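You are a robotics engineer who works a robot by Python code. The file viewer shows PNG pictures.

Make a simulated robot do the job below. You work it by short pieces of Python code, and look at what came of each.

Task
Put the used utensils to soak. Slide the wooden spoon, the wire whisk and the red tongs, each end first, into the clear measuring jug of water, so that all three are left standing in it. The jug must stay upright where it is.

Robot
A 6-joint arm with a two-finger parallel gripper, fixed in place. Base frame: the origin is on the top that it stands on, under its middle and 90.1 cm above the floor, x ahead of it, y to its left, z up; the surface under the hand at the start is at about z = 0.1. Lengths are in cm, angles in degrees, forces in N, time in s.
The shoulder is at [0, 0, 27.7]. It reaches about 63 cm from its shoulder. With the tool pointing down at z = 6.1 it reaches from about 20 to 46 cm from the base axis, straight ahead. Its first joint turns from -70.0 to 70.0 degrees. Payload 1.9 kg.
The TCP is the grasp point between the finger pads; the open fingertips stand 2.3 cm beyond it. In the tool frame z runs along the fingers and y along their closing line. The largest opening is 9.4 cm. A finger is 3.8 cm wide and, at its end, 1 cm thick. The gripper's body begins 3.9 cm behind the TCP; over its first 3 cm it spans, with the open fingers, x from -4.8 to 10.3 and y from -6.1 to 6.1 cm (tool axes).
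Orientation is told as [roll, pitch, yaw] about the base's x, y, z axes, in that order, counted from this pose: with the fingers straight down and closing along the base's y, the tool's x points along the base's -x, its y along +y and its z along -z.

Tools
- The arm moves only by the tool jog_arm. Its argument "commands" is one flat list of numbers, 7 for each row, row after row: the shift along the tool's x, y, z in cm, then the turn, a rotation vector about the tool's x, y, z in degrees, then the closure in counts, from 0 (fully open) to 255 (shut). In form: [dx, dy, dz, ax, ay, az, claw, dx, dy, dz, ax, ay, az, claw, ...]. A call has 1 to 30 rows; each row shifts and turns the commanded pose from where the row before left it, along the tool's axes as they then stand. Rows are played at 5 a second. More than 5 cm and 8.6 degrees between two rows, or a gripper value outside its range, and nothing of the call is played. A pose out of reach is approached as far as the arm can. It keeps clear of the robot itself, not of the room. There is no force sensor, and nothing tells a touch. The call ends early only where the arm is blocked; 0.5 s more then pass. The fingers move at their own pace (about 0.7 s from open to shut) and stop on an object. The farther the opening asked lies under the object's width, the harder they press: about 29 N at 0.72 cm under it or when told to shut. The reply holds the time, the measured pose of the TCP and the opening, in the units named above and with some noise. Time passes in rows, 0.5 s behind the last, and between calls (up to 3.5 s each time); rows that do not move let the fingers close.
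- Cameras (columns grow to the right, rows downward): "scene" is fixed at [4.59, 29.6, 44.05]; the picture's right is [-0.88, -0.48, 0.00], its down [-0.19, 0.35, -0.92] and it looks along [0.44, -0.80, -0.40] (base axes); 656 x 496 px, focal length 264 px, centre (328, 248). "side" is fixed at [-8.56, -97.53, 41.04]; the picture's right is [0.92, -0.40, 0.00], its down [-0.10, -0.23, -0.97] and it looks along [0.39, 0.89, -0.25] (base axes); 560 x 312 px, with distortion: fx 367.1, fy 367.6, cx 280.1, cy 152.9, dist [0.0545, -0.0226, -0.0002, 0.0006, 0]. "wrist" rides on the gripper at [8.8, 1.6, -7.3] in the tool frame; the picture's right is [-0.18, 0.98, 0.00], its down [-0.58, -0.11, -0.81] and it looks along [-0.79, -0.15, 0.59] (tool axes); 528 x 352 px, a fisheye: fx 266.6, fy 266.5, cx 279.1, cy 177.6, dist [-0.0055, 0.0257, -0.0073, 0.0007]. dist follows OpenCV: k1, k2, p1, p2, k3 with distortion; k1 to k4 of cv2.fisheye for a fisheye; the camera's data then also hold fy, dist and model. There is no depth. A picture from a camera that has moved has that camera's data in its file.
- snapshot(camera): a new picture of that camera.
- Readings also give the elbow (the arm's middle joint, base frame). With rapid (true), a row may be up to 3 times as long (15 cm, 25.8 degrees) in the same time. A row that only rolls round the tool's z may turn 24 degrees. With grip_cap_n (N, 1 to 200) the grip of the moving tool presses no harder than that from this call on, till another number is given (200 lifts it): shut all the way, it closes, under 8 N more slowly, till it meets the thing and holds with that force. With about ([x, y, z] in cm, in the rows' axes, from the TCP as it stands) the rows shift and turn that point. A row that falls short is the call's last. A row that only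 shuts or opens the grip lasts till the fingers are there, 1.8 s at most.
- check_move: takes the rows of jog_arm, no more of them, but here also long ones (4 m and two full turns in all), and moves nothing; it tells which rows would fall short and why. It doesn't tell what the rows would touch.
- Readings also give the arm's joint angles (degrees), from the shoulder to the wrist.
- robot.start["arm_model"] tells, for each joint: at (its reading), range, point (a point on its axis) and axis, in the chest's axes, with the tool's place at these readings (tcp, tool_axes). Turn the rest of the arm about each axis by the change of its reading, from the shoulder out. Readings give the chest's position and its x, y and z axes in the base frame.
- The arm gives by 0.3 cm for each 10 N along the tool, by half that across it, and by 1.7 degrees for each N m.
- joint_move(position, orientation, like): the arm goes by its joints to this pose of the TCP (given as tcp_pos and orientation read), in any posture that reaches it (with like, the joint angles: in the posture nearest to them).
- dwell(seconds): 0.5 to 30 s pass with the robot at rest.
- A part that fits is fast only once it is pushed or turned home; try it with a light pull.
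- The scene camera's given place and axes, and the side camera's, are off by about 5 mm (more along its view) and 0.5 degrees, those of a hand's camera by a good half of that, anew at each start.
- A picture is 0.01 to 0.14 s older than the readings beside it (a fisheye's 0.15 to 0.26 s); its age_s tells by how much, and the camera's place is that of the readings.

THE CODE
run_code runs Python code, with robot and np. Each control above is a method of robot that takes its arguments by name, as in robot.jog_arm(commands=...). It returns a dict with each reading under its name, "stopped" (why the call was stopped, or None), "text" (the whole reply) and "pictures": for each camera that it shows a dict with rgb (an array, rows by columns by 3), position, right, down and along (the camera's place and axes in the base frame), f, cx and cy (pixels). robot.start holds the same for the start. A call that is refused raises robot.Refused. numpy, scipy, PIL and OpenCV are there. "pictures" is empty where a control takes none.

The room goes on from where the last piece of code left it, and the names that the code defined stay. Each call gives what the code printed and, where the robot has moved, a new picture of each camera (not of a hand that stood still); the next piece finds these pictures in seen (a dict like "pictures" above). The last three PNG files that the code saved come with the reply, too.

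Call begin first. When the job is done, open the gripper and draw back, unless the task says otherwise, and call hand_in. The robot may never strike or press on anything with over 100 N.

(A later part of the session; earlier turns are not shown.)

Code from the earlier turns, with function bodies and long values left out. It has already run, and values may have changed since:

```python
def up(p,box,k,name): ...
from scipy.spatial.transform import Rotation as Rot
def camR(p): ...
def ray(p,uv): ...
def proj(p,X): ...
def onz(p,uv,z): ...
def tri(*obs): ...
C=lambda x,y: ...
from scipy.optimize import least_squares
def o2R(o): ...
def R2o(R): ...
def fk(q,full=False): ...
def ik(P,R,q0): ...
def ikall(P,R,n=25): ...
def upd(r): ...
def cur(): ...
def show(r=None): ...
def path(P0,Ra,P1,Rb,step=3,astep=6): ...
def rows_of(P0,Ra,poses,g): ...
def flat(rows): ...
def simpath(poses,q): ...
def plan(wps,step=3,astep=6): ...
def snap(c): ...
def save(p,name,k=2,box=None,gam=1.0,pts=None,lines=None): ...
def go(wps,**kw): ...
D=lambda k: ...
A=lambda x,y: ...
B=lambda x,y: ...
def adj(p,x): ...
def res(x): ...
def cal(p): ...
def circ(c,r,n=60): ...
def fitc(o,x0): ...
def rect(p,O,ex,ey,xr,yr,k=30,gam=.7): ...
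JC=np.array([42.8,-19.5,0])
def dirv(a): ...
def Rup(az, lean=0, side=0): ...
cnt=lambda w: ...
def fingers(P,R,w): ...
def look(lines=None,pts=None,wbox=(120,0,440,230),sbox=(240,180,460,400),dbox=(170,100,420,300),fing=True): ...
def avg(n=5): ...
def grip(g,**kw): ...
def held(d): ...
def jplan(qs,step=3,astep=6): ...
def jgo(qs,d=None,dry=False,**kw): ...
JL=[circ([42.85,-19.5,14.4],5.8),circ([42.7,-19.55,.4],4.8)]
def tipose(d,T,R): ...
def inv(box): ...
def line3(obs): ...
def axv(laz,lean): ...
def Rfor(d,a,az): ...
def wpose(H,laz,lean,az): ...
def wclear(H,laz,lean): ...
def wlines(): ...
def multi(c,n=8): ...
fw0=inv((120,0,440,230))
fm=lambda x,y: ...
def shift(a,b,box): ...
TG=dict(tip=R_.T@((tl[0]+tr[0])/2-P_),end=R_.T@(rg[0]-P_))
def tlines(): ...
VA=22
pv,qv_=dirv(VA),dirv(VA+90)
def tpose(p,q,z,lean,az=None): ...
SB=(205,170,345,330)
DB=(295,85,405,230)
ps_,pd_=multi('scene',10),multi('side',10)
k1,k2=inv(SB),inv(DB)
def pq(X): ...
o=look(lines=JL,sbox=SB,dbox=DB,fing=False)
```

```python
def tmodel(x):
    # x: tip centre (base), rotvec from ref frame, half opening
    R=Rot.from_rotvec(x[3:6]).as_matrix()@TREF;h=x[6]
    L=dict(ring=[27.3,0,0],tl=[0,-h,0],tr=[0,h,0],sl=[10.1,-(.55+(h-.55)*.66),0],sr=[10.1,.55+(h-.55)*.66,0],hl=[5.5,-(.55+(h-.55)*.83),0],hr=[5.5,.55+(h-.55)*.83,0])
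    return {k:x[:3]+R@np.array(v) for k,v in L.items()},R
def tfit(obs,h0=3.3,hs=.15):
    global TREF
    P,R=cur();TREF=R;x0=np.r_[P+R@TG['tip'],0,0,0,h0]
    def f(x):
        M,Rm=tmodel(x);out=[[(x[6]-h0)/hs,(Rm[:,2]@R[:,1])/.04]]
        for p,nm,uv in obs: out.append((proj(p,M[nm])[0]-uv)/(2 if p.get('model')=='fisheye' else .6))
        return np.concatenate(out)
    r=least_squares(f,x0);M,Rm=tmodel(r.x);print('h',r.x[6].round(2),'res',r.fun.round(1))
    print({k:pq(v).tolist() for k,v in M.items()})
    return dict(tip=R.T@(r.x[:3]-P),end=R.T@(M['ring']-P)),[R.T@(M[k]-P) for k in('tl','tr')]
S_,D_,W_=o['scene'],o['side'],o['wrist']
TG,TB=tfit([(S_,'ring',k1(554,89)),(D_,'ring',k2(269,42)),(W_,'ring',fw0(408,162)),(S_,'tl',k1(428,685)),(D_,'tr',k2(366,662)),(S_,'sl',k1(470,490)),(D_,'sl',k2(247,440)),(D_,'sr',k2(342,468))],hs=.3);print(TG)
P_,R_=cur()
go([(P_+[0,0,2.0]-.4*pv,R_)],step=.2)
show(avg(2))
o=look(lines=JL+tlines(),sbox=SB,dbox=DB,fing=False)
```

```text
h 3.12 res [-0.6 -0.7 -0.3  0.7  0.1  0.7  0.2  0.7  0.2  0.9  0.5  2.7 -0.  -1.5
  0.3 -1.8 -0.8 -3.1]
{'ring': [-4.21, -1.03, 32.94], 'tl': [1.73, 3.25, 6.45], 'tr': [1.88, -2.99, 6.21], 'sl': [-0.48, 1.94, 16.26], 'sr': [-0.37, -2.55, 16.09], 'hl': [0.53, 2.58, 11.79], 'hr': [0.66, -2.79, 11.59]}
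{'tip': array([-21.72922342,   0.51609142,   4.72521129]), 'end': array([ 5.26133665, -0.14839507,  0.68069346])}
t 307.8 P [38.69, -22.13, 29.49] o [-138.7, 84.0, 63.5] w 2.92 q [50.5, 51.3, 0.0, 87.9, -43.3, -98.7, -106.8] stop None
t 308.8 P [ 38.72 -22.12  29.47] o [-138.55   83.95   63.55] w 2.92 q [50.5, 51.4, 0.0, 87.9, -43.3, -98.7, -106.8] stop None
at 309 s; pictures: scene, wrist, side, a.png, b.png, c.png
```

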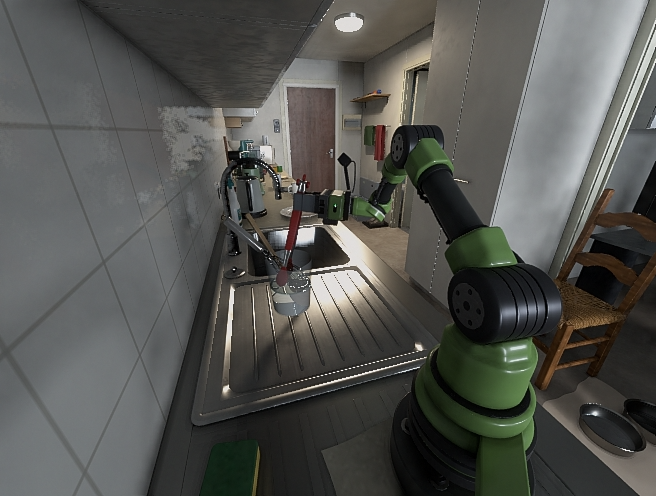

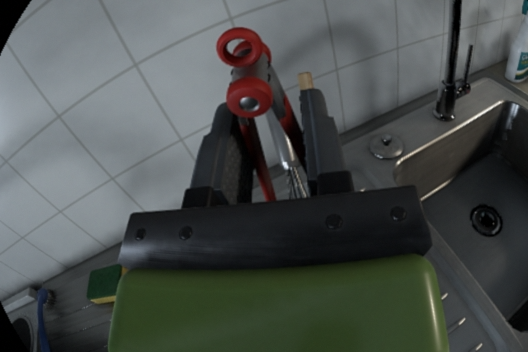

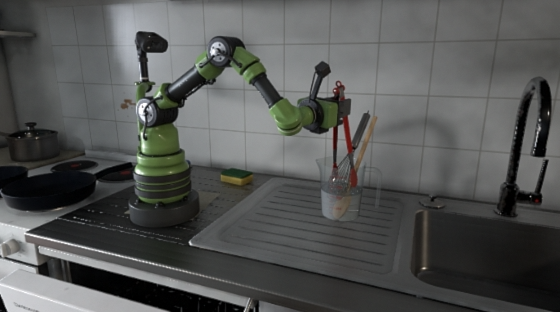

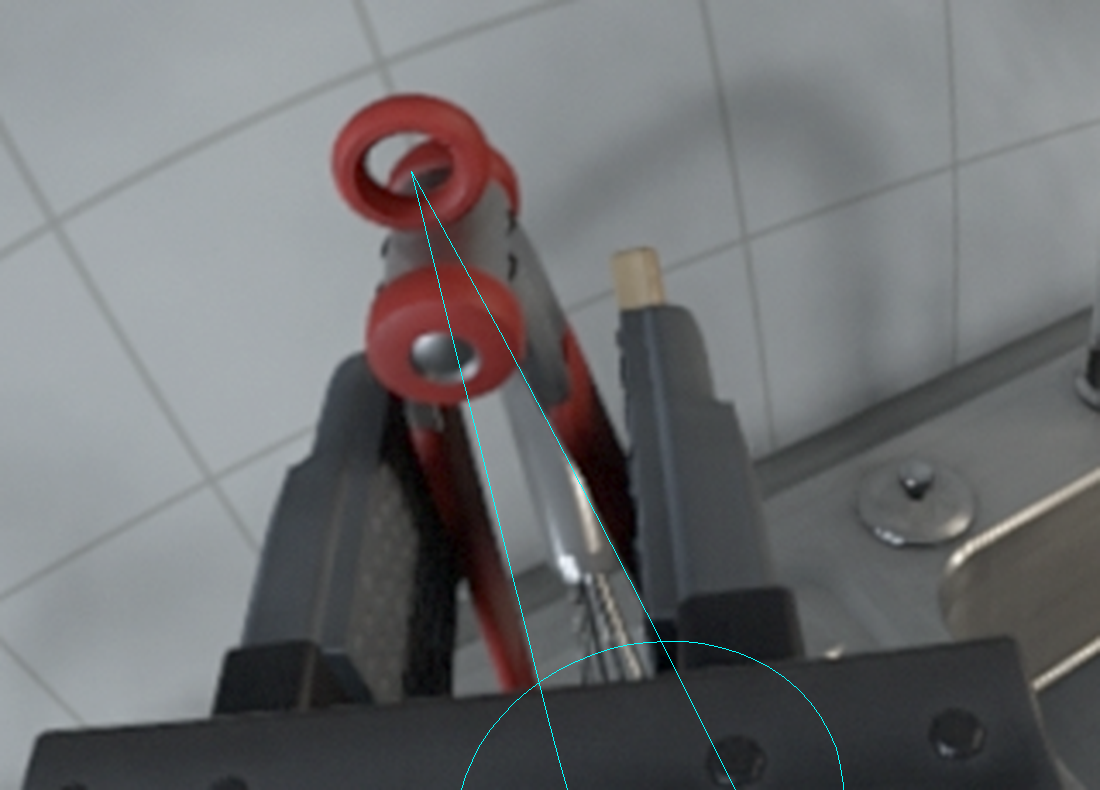

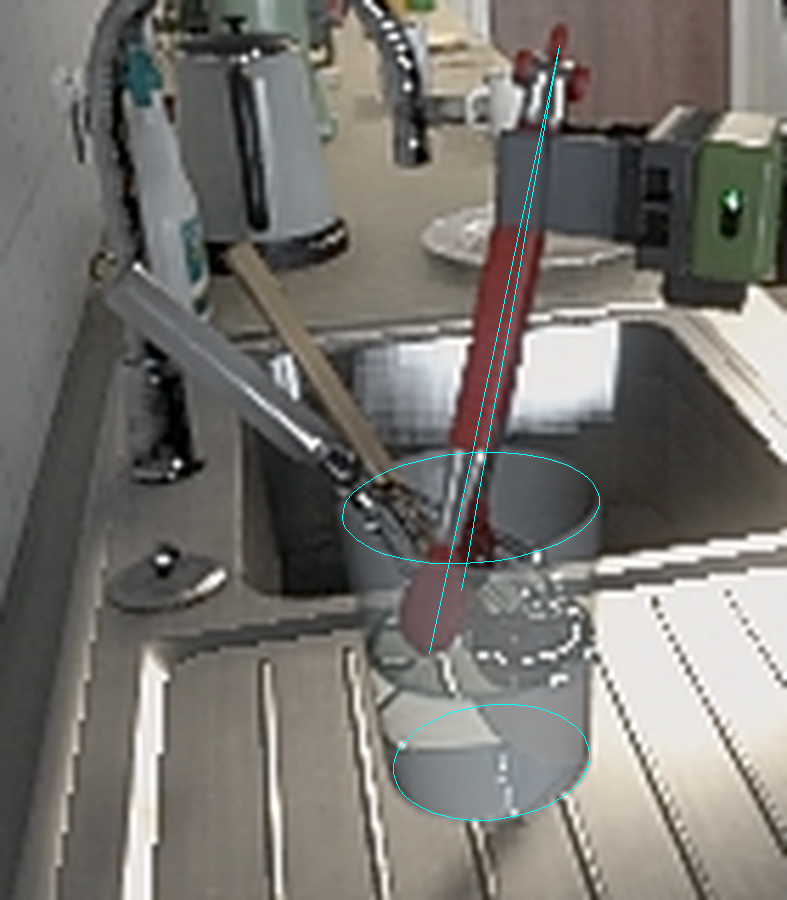

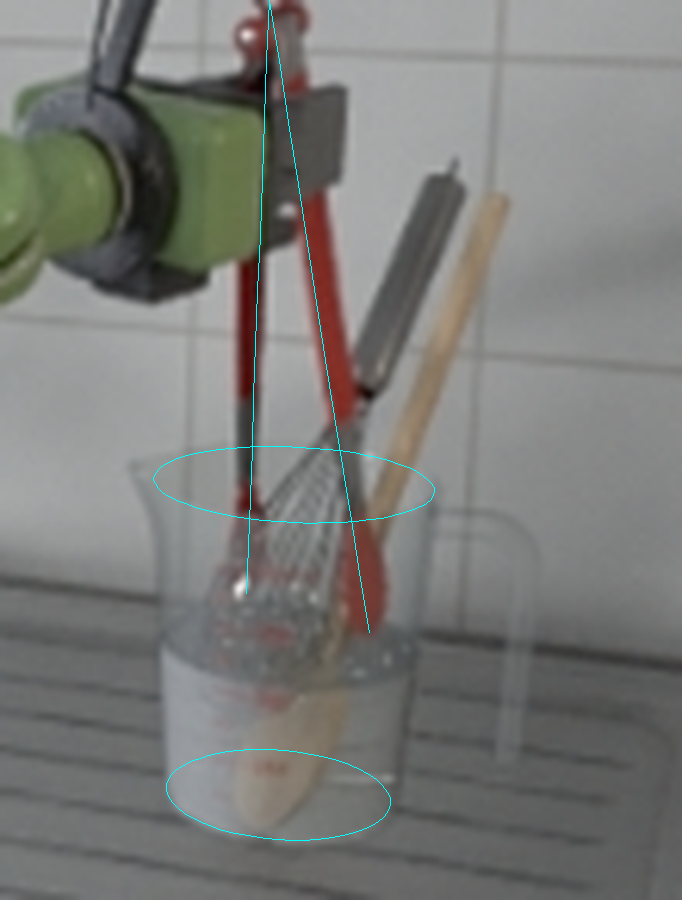

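```python
go([tpose(1.2,-.3,9.2,11),tpose(-1.0,-.5,8.8,9),tpose(-1.1,-.55,7.0,8)],step=.2,astep=.6)
show(avg(2))
o=look(lines=JL+tlines(),sbox=SB,dbox=DB,fing=False)
```

```text
t 314.8 P [37.99, -22.17, 28.86] o [-74.6, 88.3, 127.4] w 2.89 q [51.8, 49.2, 0.0, 89.9, -49.4, -94.7, -110.1] stop None
t 315.8 P [ 37.99 -22.17  28.84] o [-74.15  88.3  127.75] w 2.91 q [51.8, 49.3, 0.0, 89.9, -49.4, -94.7, -110.1] stop None
at 316 s; pictures: scene, wrist, side, a.png, b.png, c.png
```

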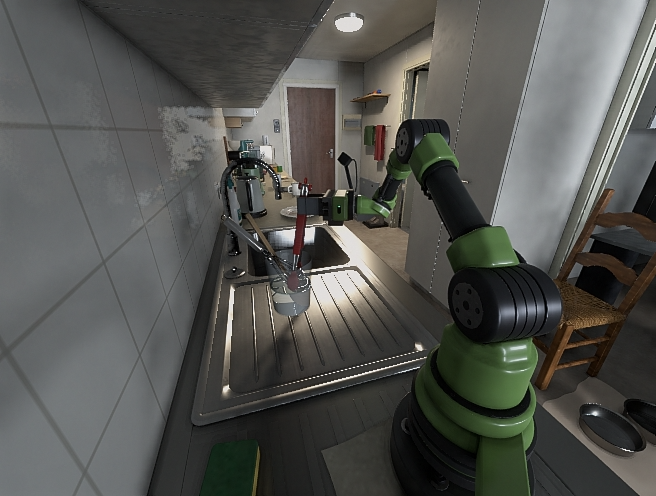

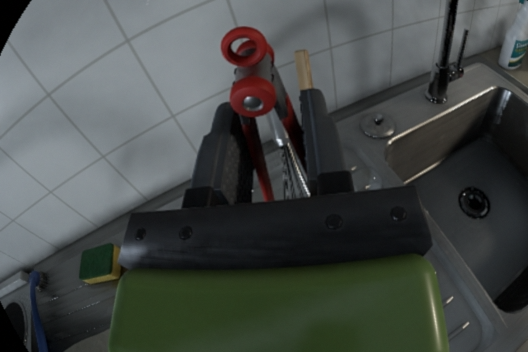

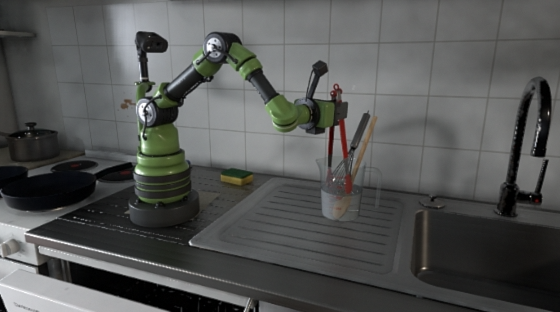

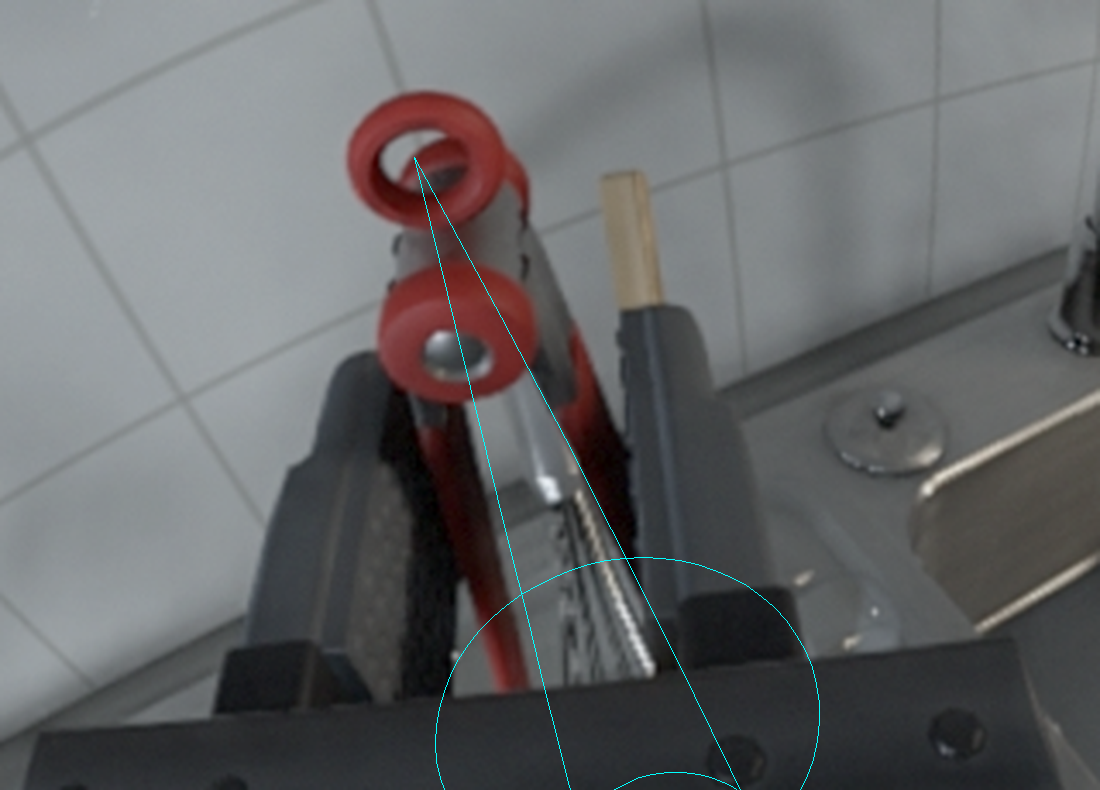

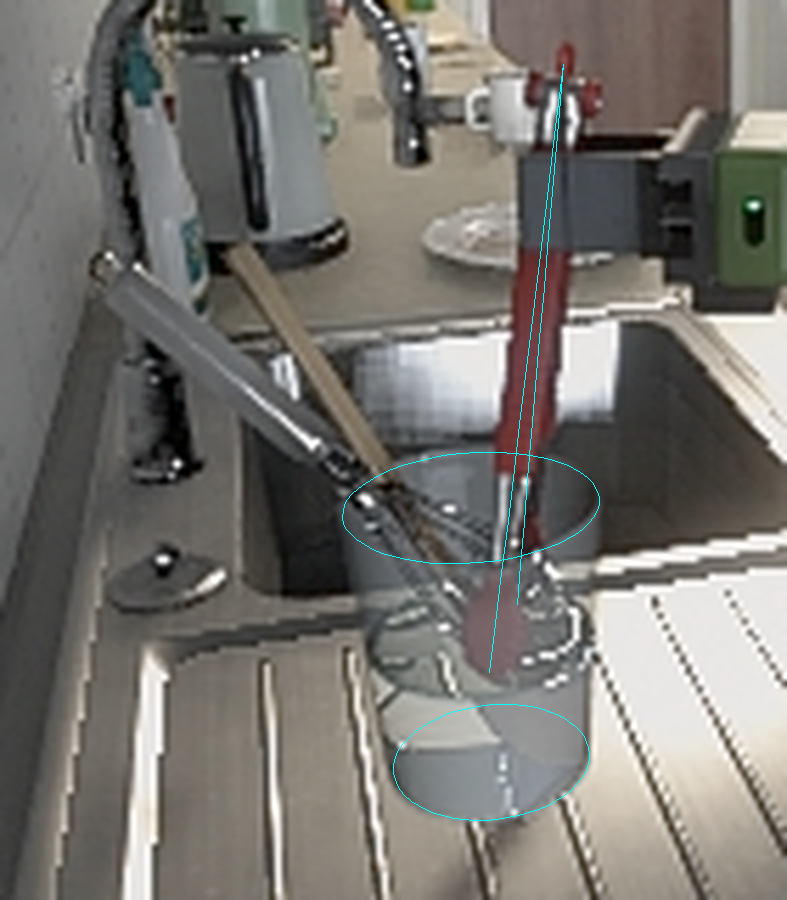

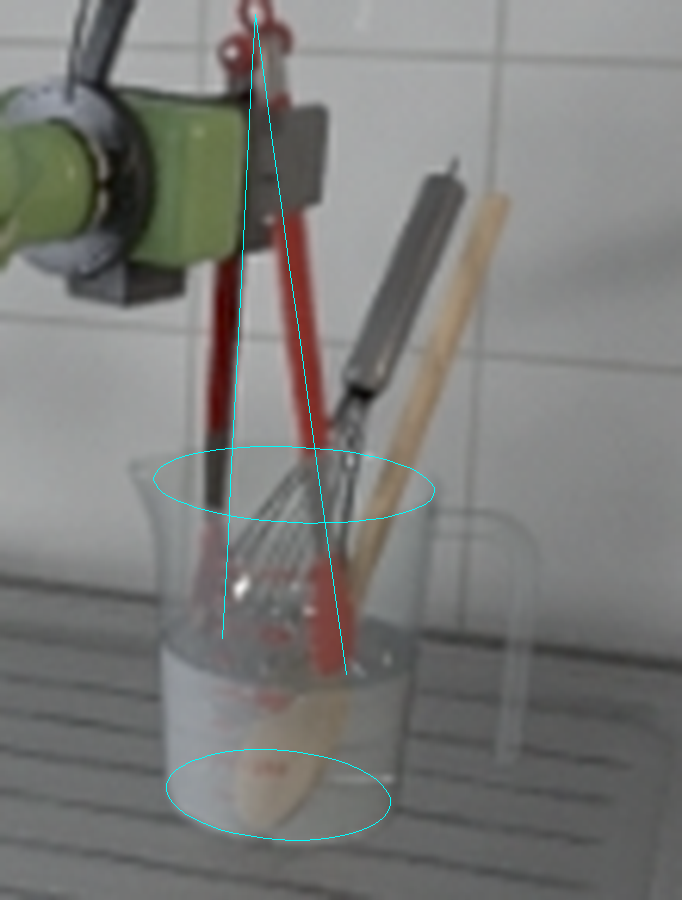

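```python
grip(255,grip_cap_n=7);grip(255,grip_cap_n=20)
show(avg(2))
o=look(lines=JL,sbox=SB,dbox=DB,fing=False)
```

```text
t 317.1 P [37.99, -22.17, 28.82] o [-73.8, 88.4, 128.2] w 2.83 q [51.8, 49.3, 0.0, 89.9, -49.4, -94.7, -110.1] stop None
t 318.0 P [37.99, -22.16, 28.88] o [-72.5, 88.2, 129.5] w 2.77 q [51.8, 49.2, 0.0, 89.9, -49.5, -94.6, -110.0] stop None
t 319.2 P [ 37.98 -22.15  28.86] o [-72.7  88.2 129.3] w 2.77 q [51.8, 49.2, 0.0, 89.9, -49.5, -94.6, -110.0] stop None
at 320 s; pictures: scene, wrist, side, a.png, b.png, c.png
```

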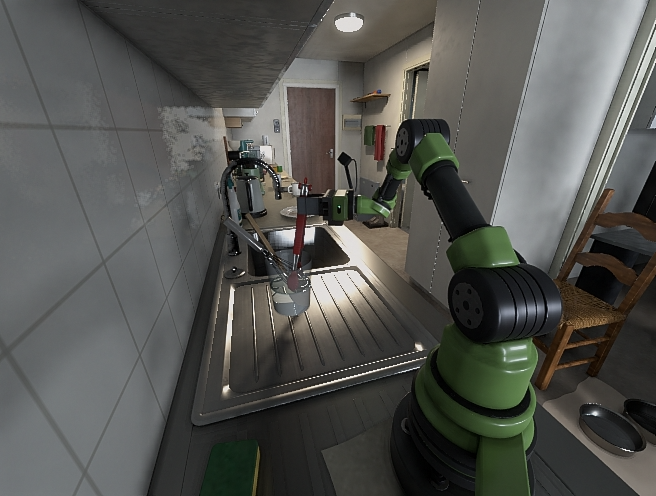

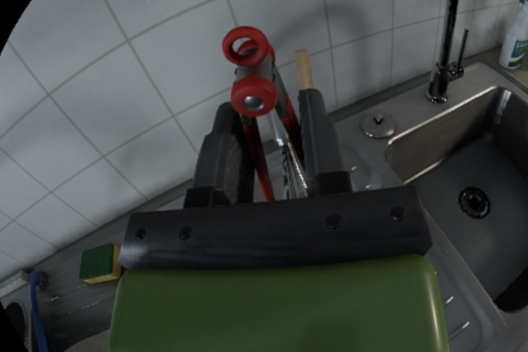

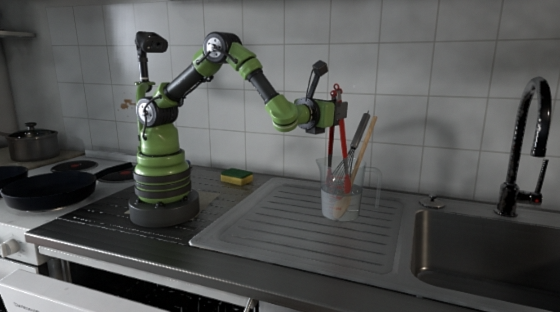

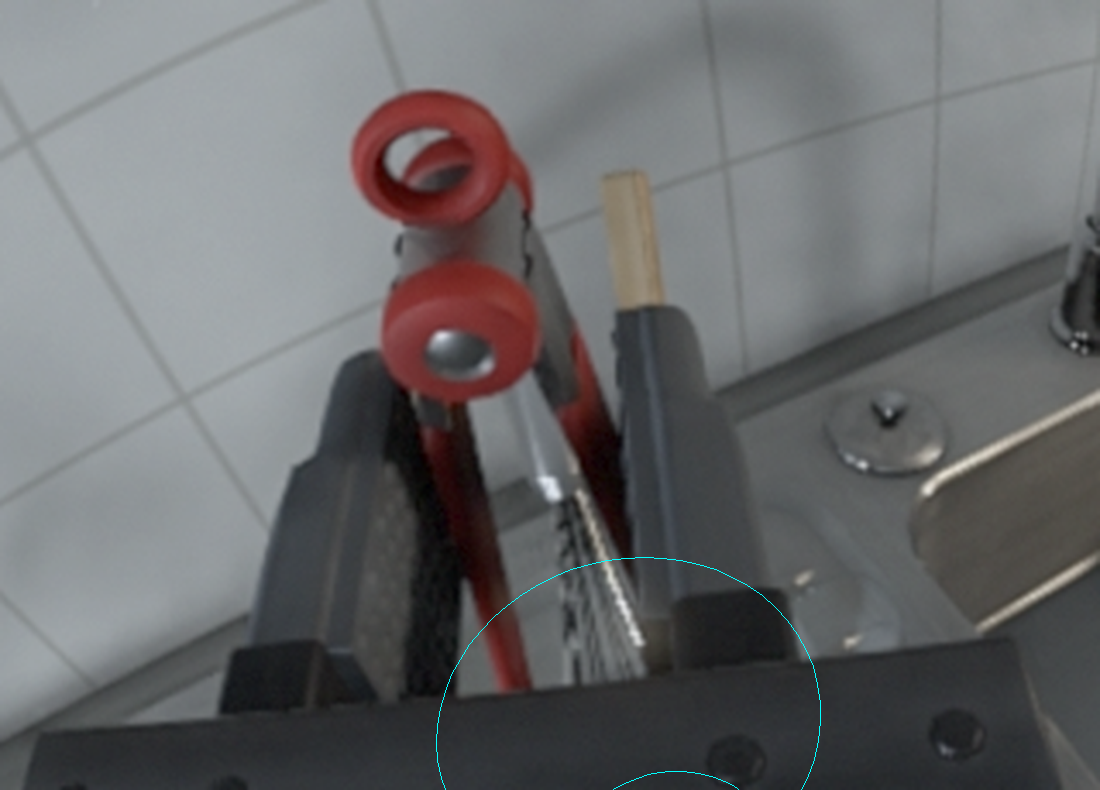

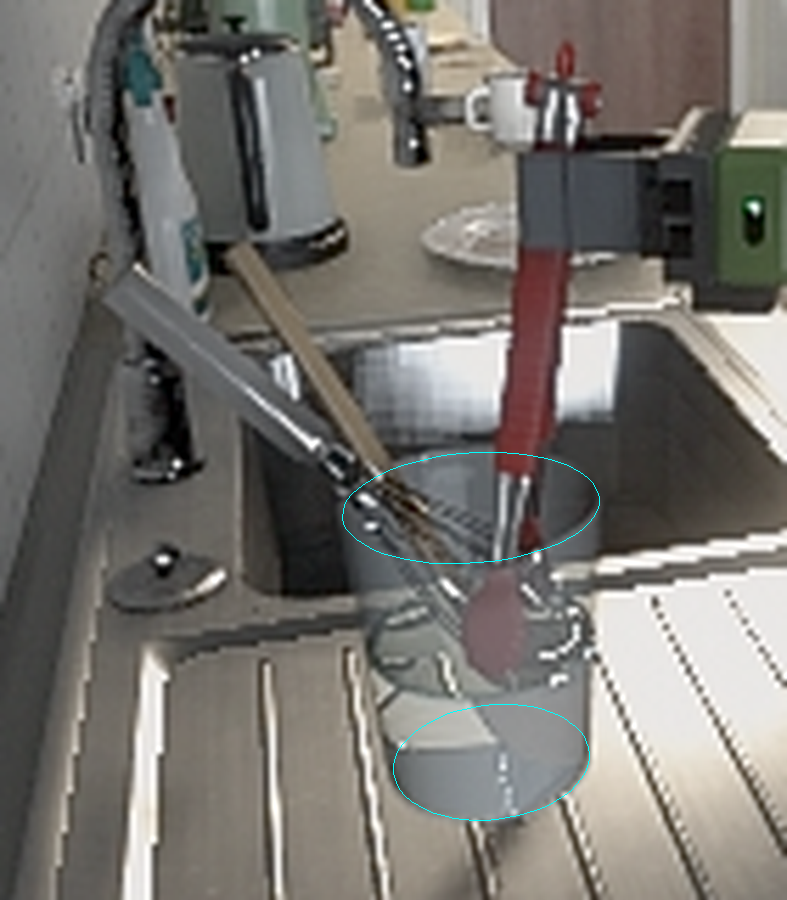

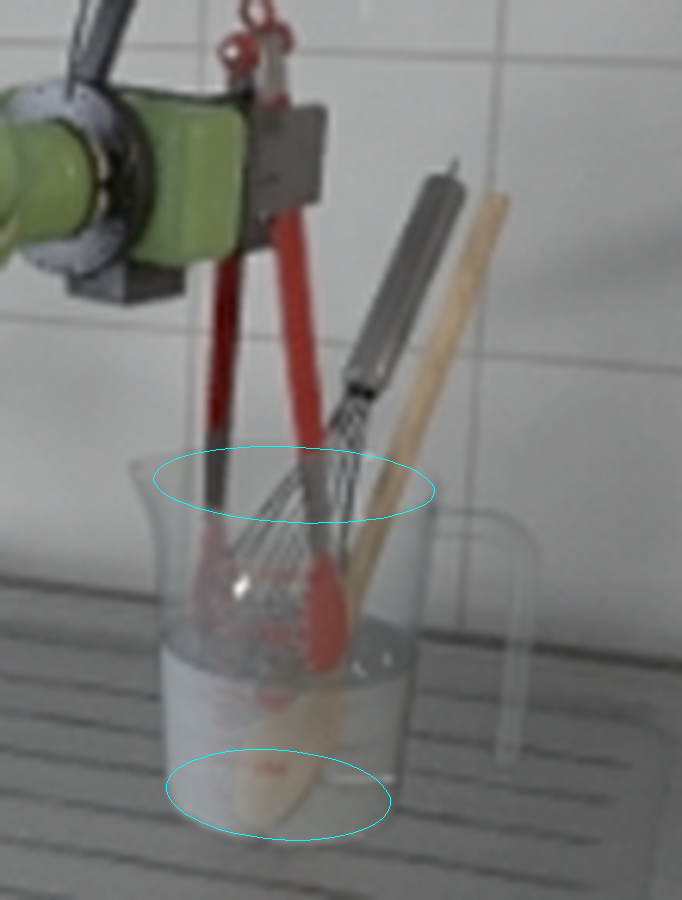

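```python
S_,D_,W_=o['scene'],o['side'],o['wrist']
TG,TB=tfit([(S_,'ring',k1(566,59)),(D_,'ring',k2(258,10)),(W_,'ring',fw0(430,158)),(S_,'tl',k1(493,682)),(D_,'tr',k2(324,677)),(S_,'sl',k1(513,474)),(D_,'sl',k2(218,432)),(D_,'sr',k2(311,455))],h0=2.9,hs=.3);print(TG)
P_,R_=cur()
def rel(dp,dq,dz,P=None,R=None):
    if P is None:P,R=cur()
    return (P+dp*pv+dq*qv_+[0,0,dz],R)
go([rel(.6,.6,-.1),rel(1.4,.6,-.9)],step=.15)
show(avg(2));P_,R_=cur();print(pq(P_+R_@TG['tip']))
o=look(lines=JL+tlines(),sbox=SB,dbox=DB,fing=False)
```

```text
h 3.16 res [ 0.9  0.3 -0.8  1.8  0.1  1.6  0.3  0.3  0.2 -0.5  0.6  0.5  0.9 -0.7
 -0.1 -2.2 -0.9 -1.9]
{'ring': [-4.72, -0.83, 34.03], 'tl': [-1.34, 3.19, 7.06], 'tr': [-1.43, -3.13, 6.84], 'sl': [-2.59, 1.99, 17.04], 'sr': [-2.65, -2.56, 16.89], 'hl': [-2.02, 2.58, 12.5], 'hr': [-2.09, -2.86, 12.31]}
{'tip': array([-21.88207608,  -0.02760417,   4.28322089]), 'end': array([5.18085223, 0.01890885, 0.69354853])}
t 322.8 P [38.92, -21.1, 28.21] o [-79.9, 88.9, 122.0] w 2.89 q [49.4, 49.9, 0.0, 90.8, -47.6, -93.5, -112.9] stop None
t 323.8 P [ 38.94 -21.09  28.17] o [-79.8  88.8 122.3] w 2.89 q [49.4, 50.0, 0.0, 90.8, -47.6, -93.5, -113.0] stop None
[0.03 0.46 6.28]
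at 324 s; pictures: scene, wrist, side, a.png, b.png, c.png
```

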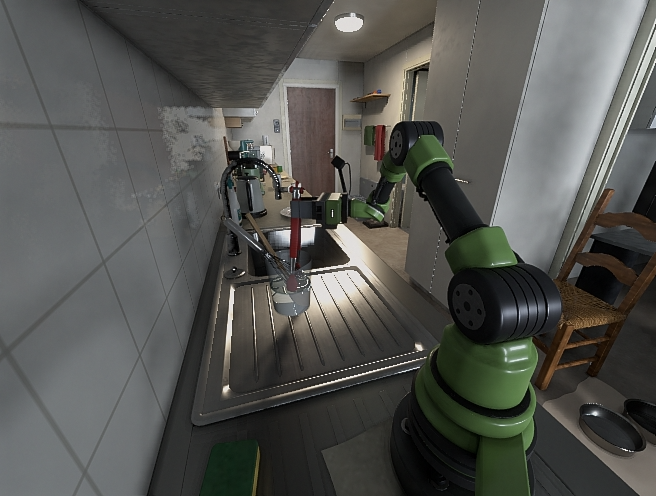

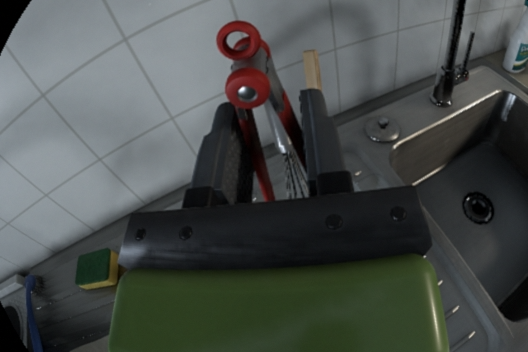

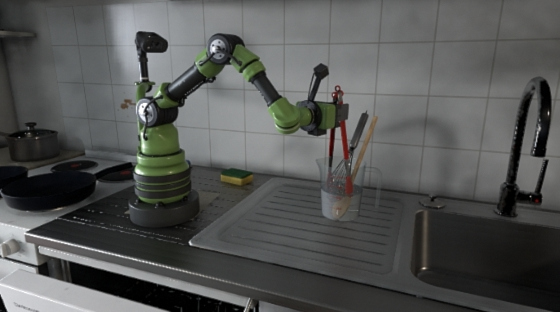

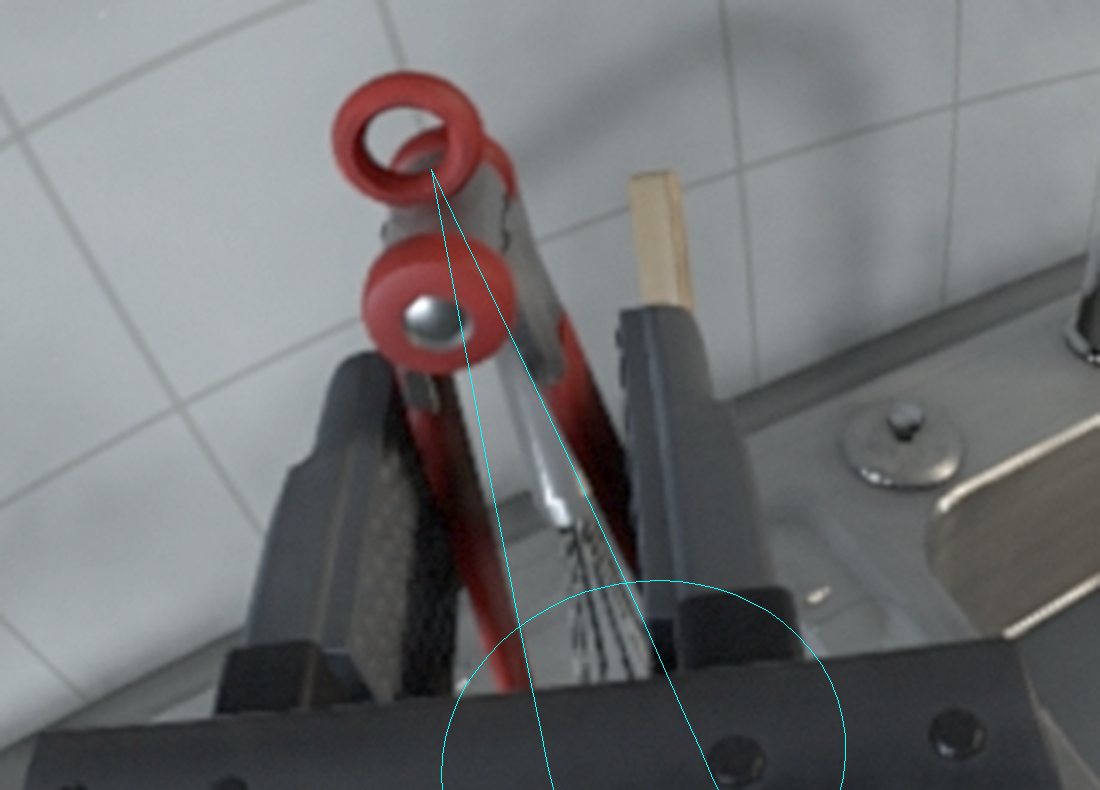

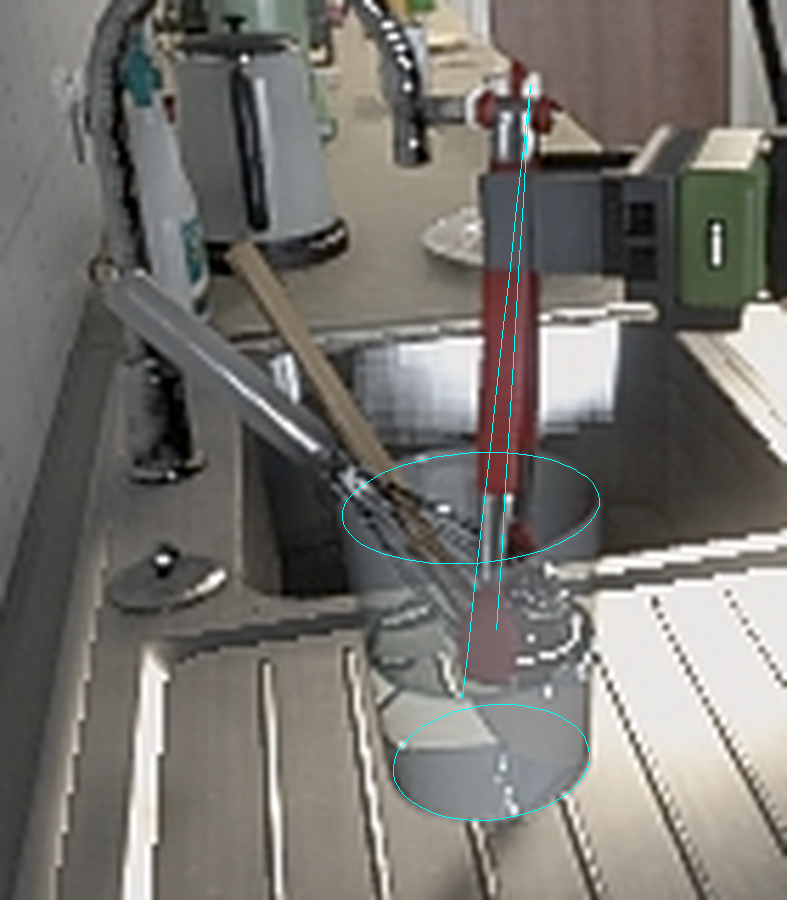

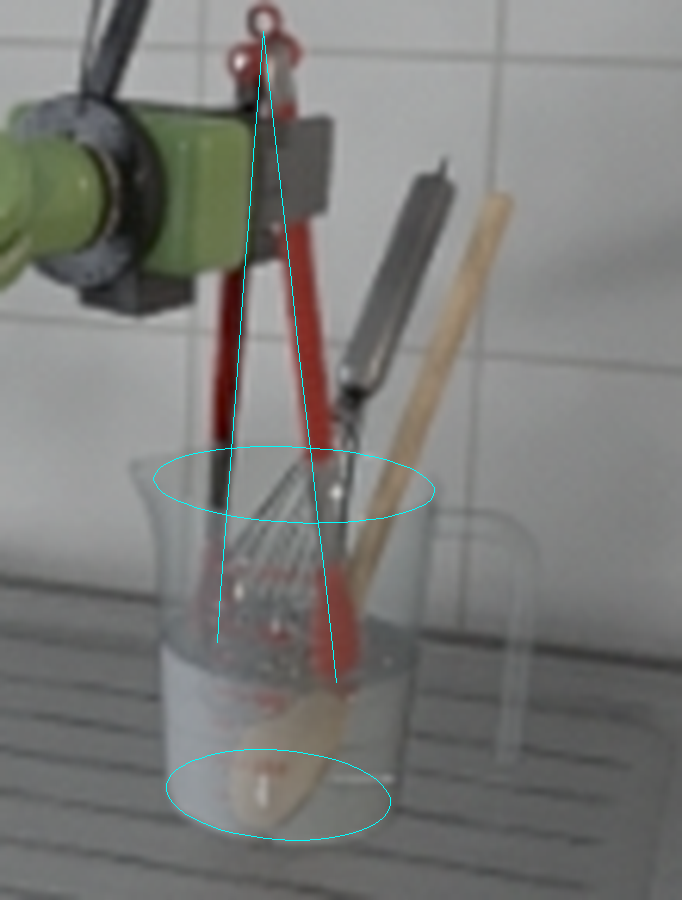

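```python
S_,D_,W_=o['scene'],o['side'],o['wrist']
TG,TB=tfit([(S_,'ring',k1(517,78)),(D_,'ring',k2(264,20)),(W_,'ring',fw0(407,140)),(S_,'tl',k1(489,686)),(D_,'tr',k2(337,683)),(S_,'sl',k1(496,494)),(D_,'sl',k2(221,441)),(D_,'sr',k2(319,461))],h0=3.1,hs=.3);print(TG)
grip(255,grip_cap_n=29);avg(2)
go([rel(0,0,.4),rel(1.8,0,1.2)],step=.15)
show(avg(2));P_,R_=cur();print(pq(P_+R_@TG['tip']))
o=look(lines=JL+tlines(),sbox=SB,dbox=DB,fing=False)
```

```text
h 3.18 res [ 0.3 -0.4  0.   0.8  0.1  1.3 -0.2  0.1  0.1  1.7  0.2  1.4  0.4 -2.
  1.1 -1.5 -0.5 -1.9]
{'ring': [-3.01, 0.11, 33.54], 'tl': [-1.04, 2.97, 6.28], 'tr': [-0.94, -3.39, 6.36], 'sl': [-1.78, 2.19, 16.36], 'sr': [-1.7, -2.38, 16.42], 'hl': [-1.44, 2.59, 11.77], 'hr': [-1.35, -2.88, 11.84]}
{'tip': array([-21.83154569,   0.63773272,   3.26293833]), 'end': array([ 5.37170832, -0.24882814,  1.14468875])}
t 325.1 P [38.9, -21.14, 28.21] o [-78.2, 88.8, 123.8] w 2.84 q [49.3, 50.0, 0.0, 90.7, -47.6, -93.5, -113.0] stop None
t 329.8 P [40.54, -20.43, 29.08] o [-72.3, 88.3, 129.7] w 2.75 q [46.7, 49.6, 0.0, 88.2, -47.7, -90.0, -111.5] stop None
t 330.8 P [ 40.57 -20.42  29.12] o [-73.581  88.35  128.469] w 2.75 q [46.7, 49.6, 0.0, 88.2, -47.6, -90.0, -111.5] stop None
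[ 0.67 -0.05  7.25]
at 331 s; pictures: scene, wrist, side, a.png, b.png, c.png
```

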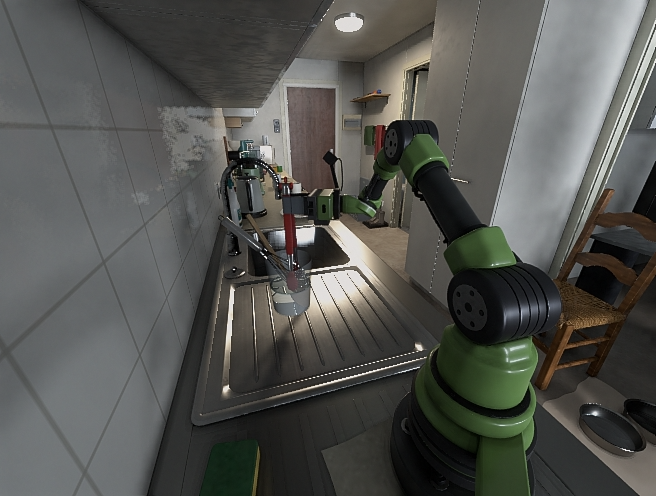

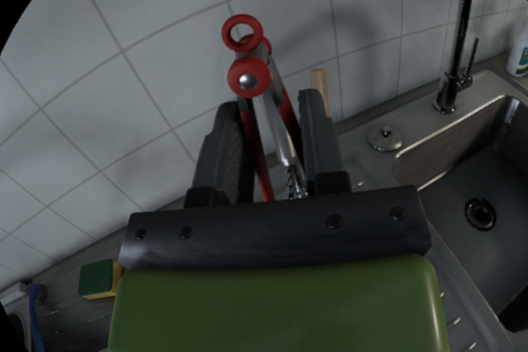

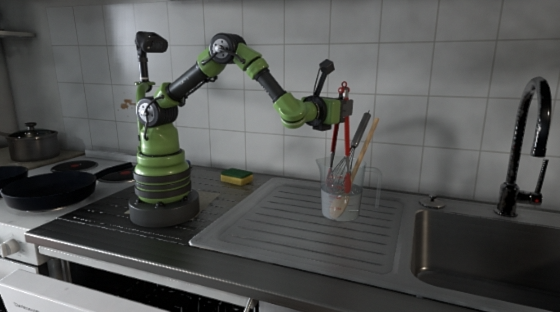

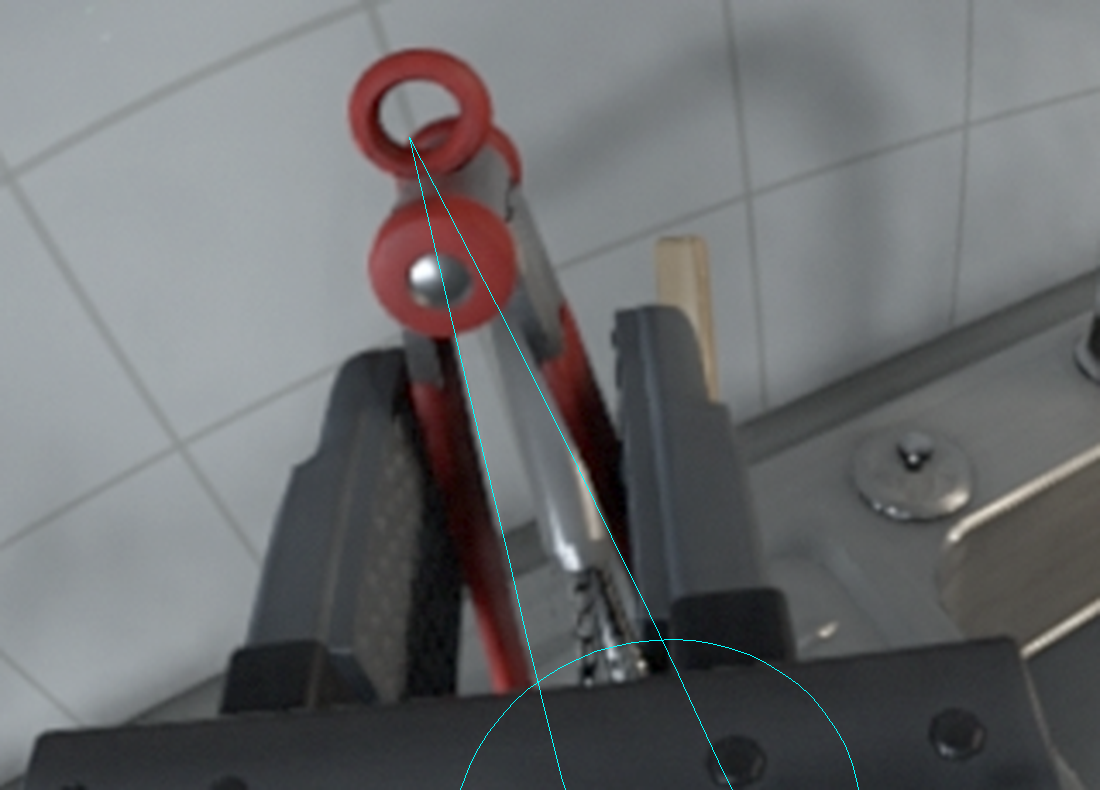

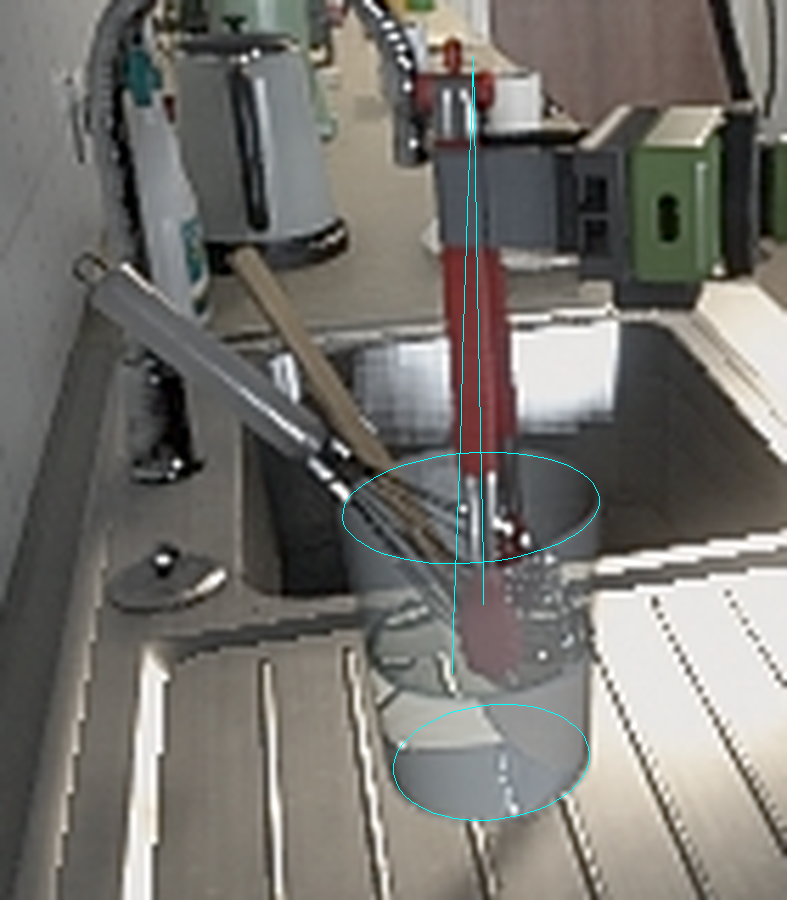

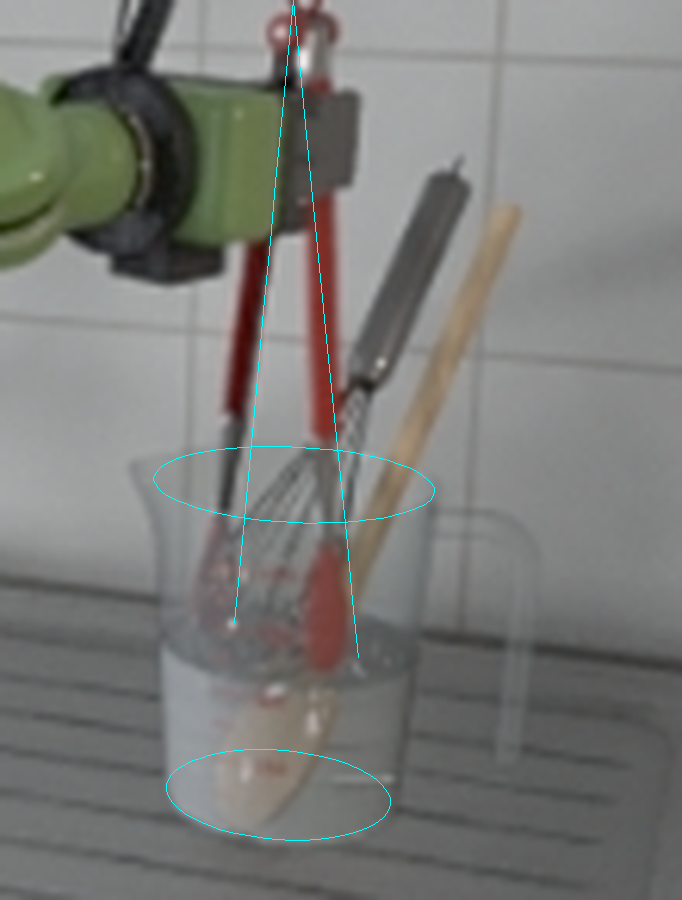

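```python
S_,D_,W_=o['scene'],o['side'],o['wrist']
TG,TB=tfit([(S_,'ring',k1(452,55)),(W_,'ring',fw0(420,113)),(S_,'tl',k1(497,680)),(D_,'tr',k2(322,674)),(S_,'sl',k1(474,472)),(D_,'sl',k2(234,414)),(D_,'sr',k2(324,438))],h0=3.0,hs=.3);print(TG)
P_,R_=cur();T_=P_+R_@TG['tip'];a_=R_@(TG['end']-TG['tip']);a_/=np.linalg.norm(a_)
Cc=T_+2.0*a_;Gt=TG['tip']+(TG['end']-TG['tip'])*(20.0/27.3);Lg=np.linalg.norm(P_+R_@Gt-Cc);print(pq(Cc),pq(P_+R_@Gt),Lg,Gt)
def gpose(lean,tool_lean,dl=0):
    R=Rup(VA,-tool_lean);return (Cc+(Lg+dl)*axv(VA+180,lean)-R@Gt,R)
grip(255,grip_cap_n=10);avg(2)
go([gpose(0,-2),gpose(8,2),gpose(15,8,-.1),gpose(21,14,-.1)],step=.35,astep=1)
show(avg(2))
SB=(205,170,365,330)
o=look(lines=JL,sbox=SB,dbox=DB,fing=False);k1=inv(SB)
```

```text
h 3.13 res [ 0.4  0.4 -0.5  1.2  0.4  0.3 -0.6  0.1  0.3 -0.1  1.2 -0.4 -0.  -0.3
 -0.4 -1.5]
{'ring': [-0.29, 0.08, 34.34], 'tl': [-1.42, 3.23, 7.07], 'tr': [-1.51, -3.03, 7.07], 'sl': [-1.0, 2.35, 17.16], 'sr': [-1.06, -2.16, 17.16], 'hl': [-1.19, 2.79, 12.56], 'hr': [-1.26, -2.59, 12.56]}
{'tip': array([-22.03672575,   0.49102426,   1.13119347]), 'end': array([ 5.23703843, -0.2443584 ,  2.07512145])}
[-1.38  0.1   9.07] [-0.61  0.09 27.05] 18.000000000000014 [-2.05594613 -0.04771761  1.8227158 ]
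t 332.2 P [40.57, -20.42, 29.1] o [-74.1, 88.3, 127.9] w 2.81 q [46.7, 49.6, 0.0, 88.2, -47.6, -90.0, -111.5] stop None
t 338.8 P [33.51, -23.26, 27.38] o [179.3, 76.2, 21.4] w 2.76 q [57.8, 56.5, 0.0, 94.7, -33.5, -120.1, -110.6] stop None
t 339.8 P [ 33.5  -23.26  27.38] o [179.3  76.2  21.4] w 2.76 q [57.8, 56.5, 0.0, 94.8, -33.4, -120.2, -110.7] stop None
at 340 s; pictures: scene, wrist, side, a.png, b.png, c.png
```

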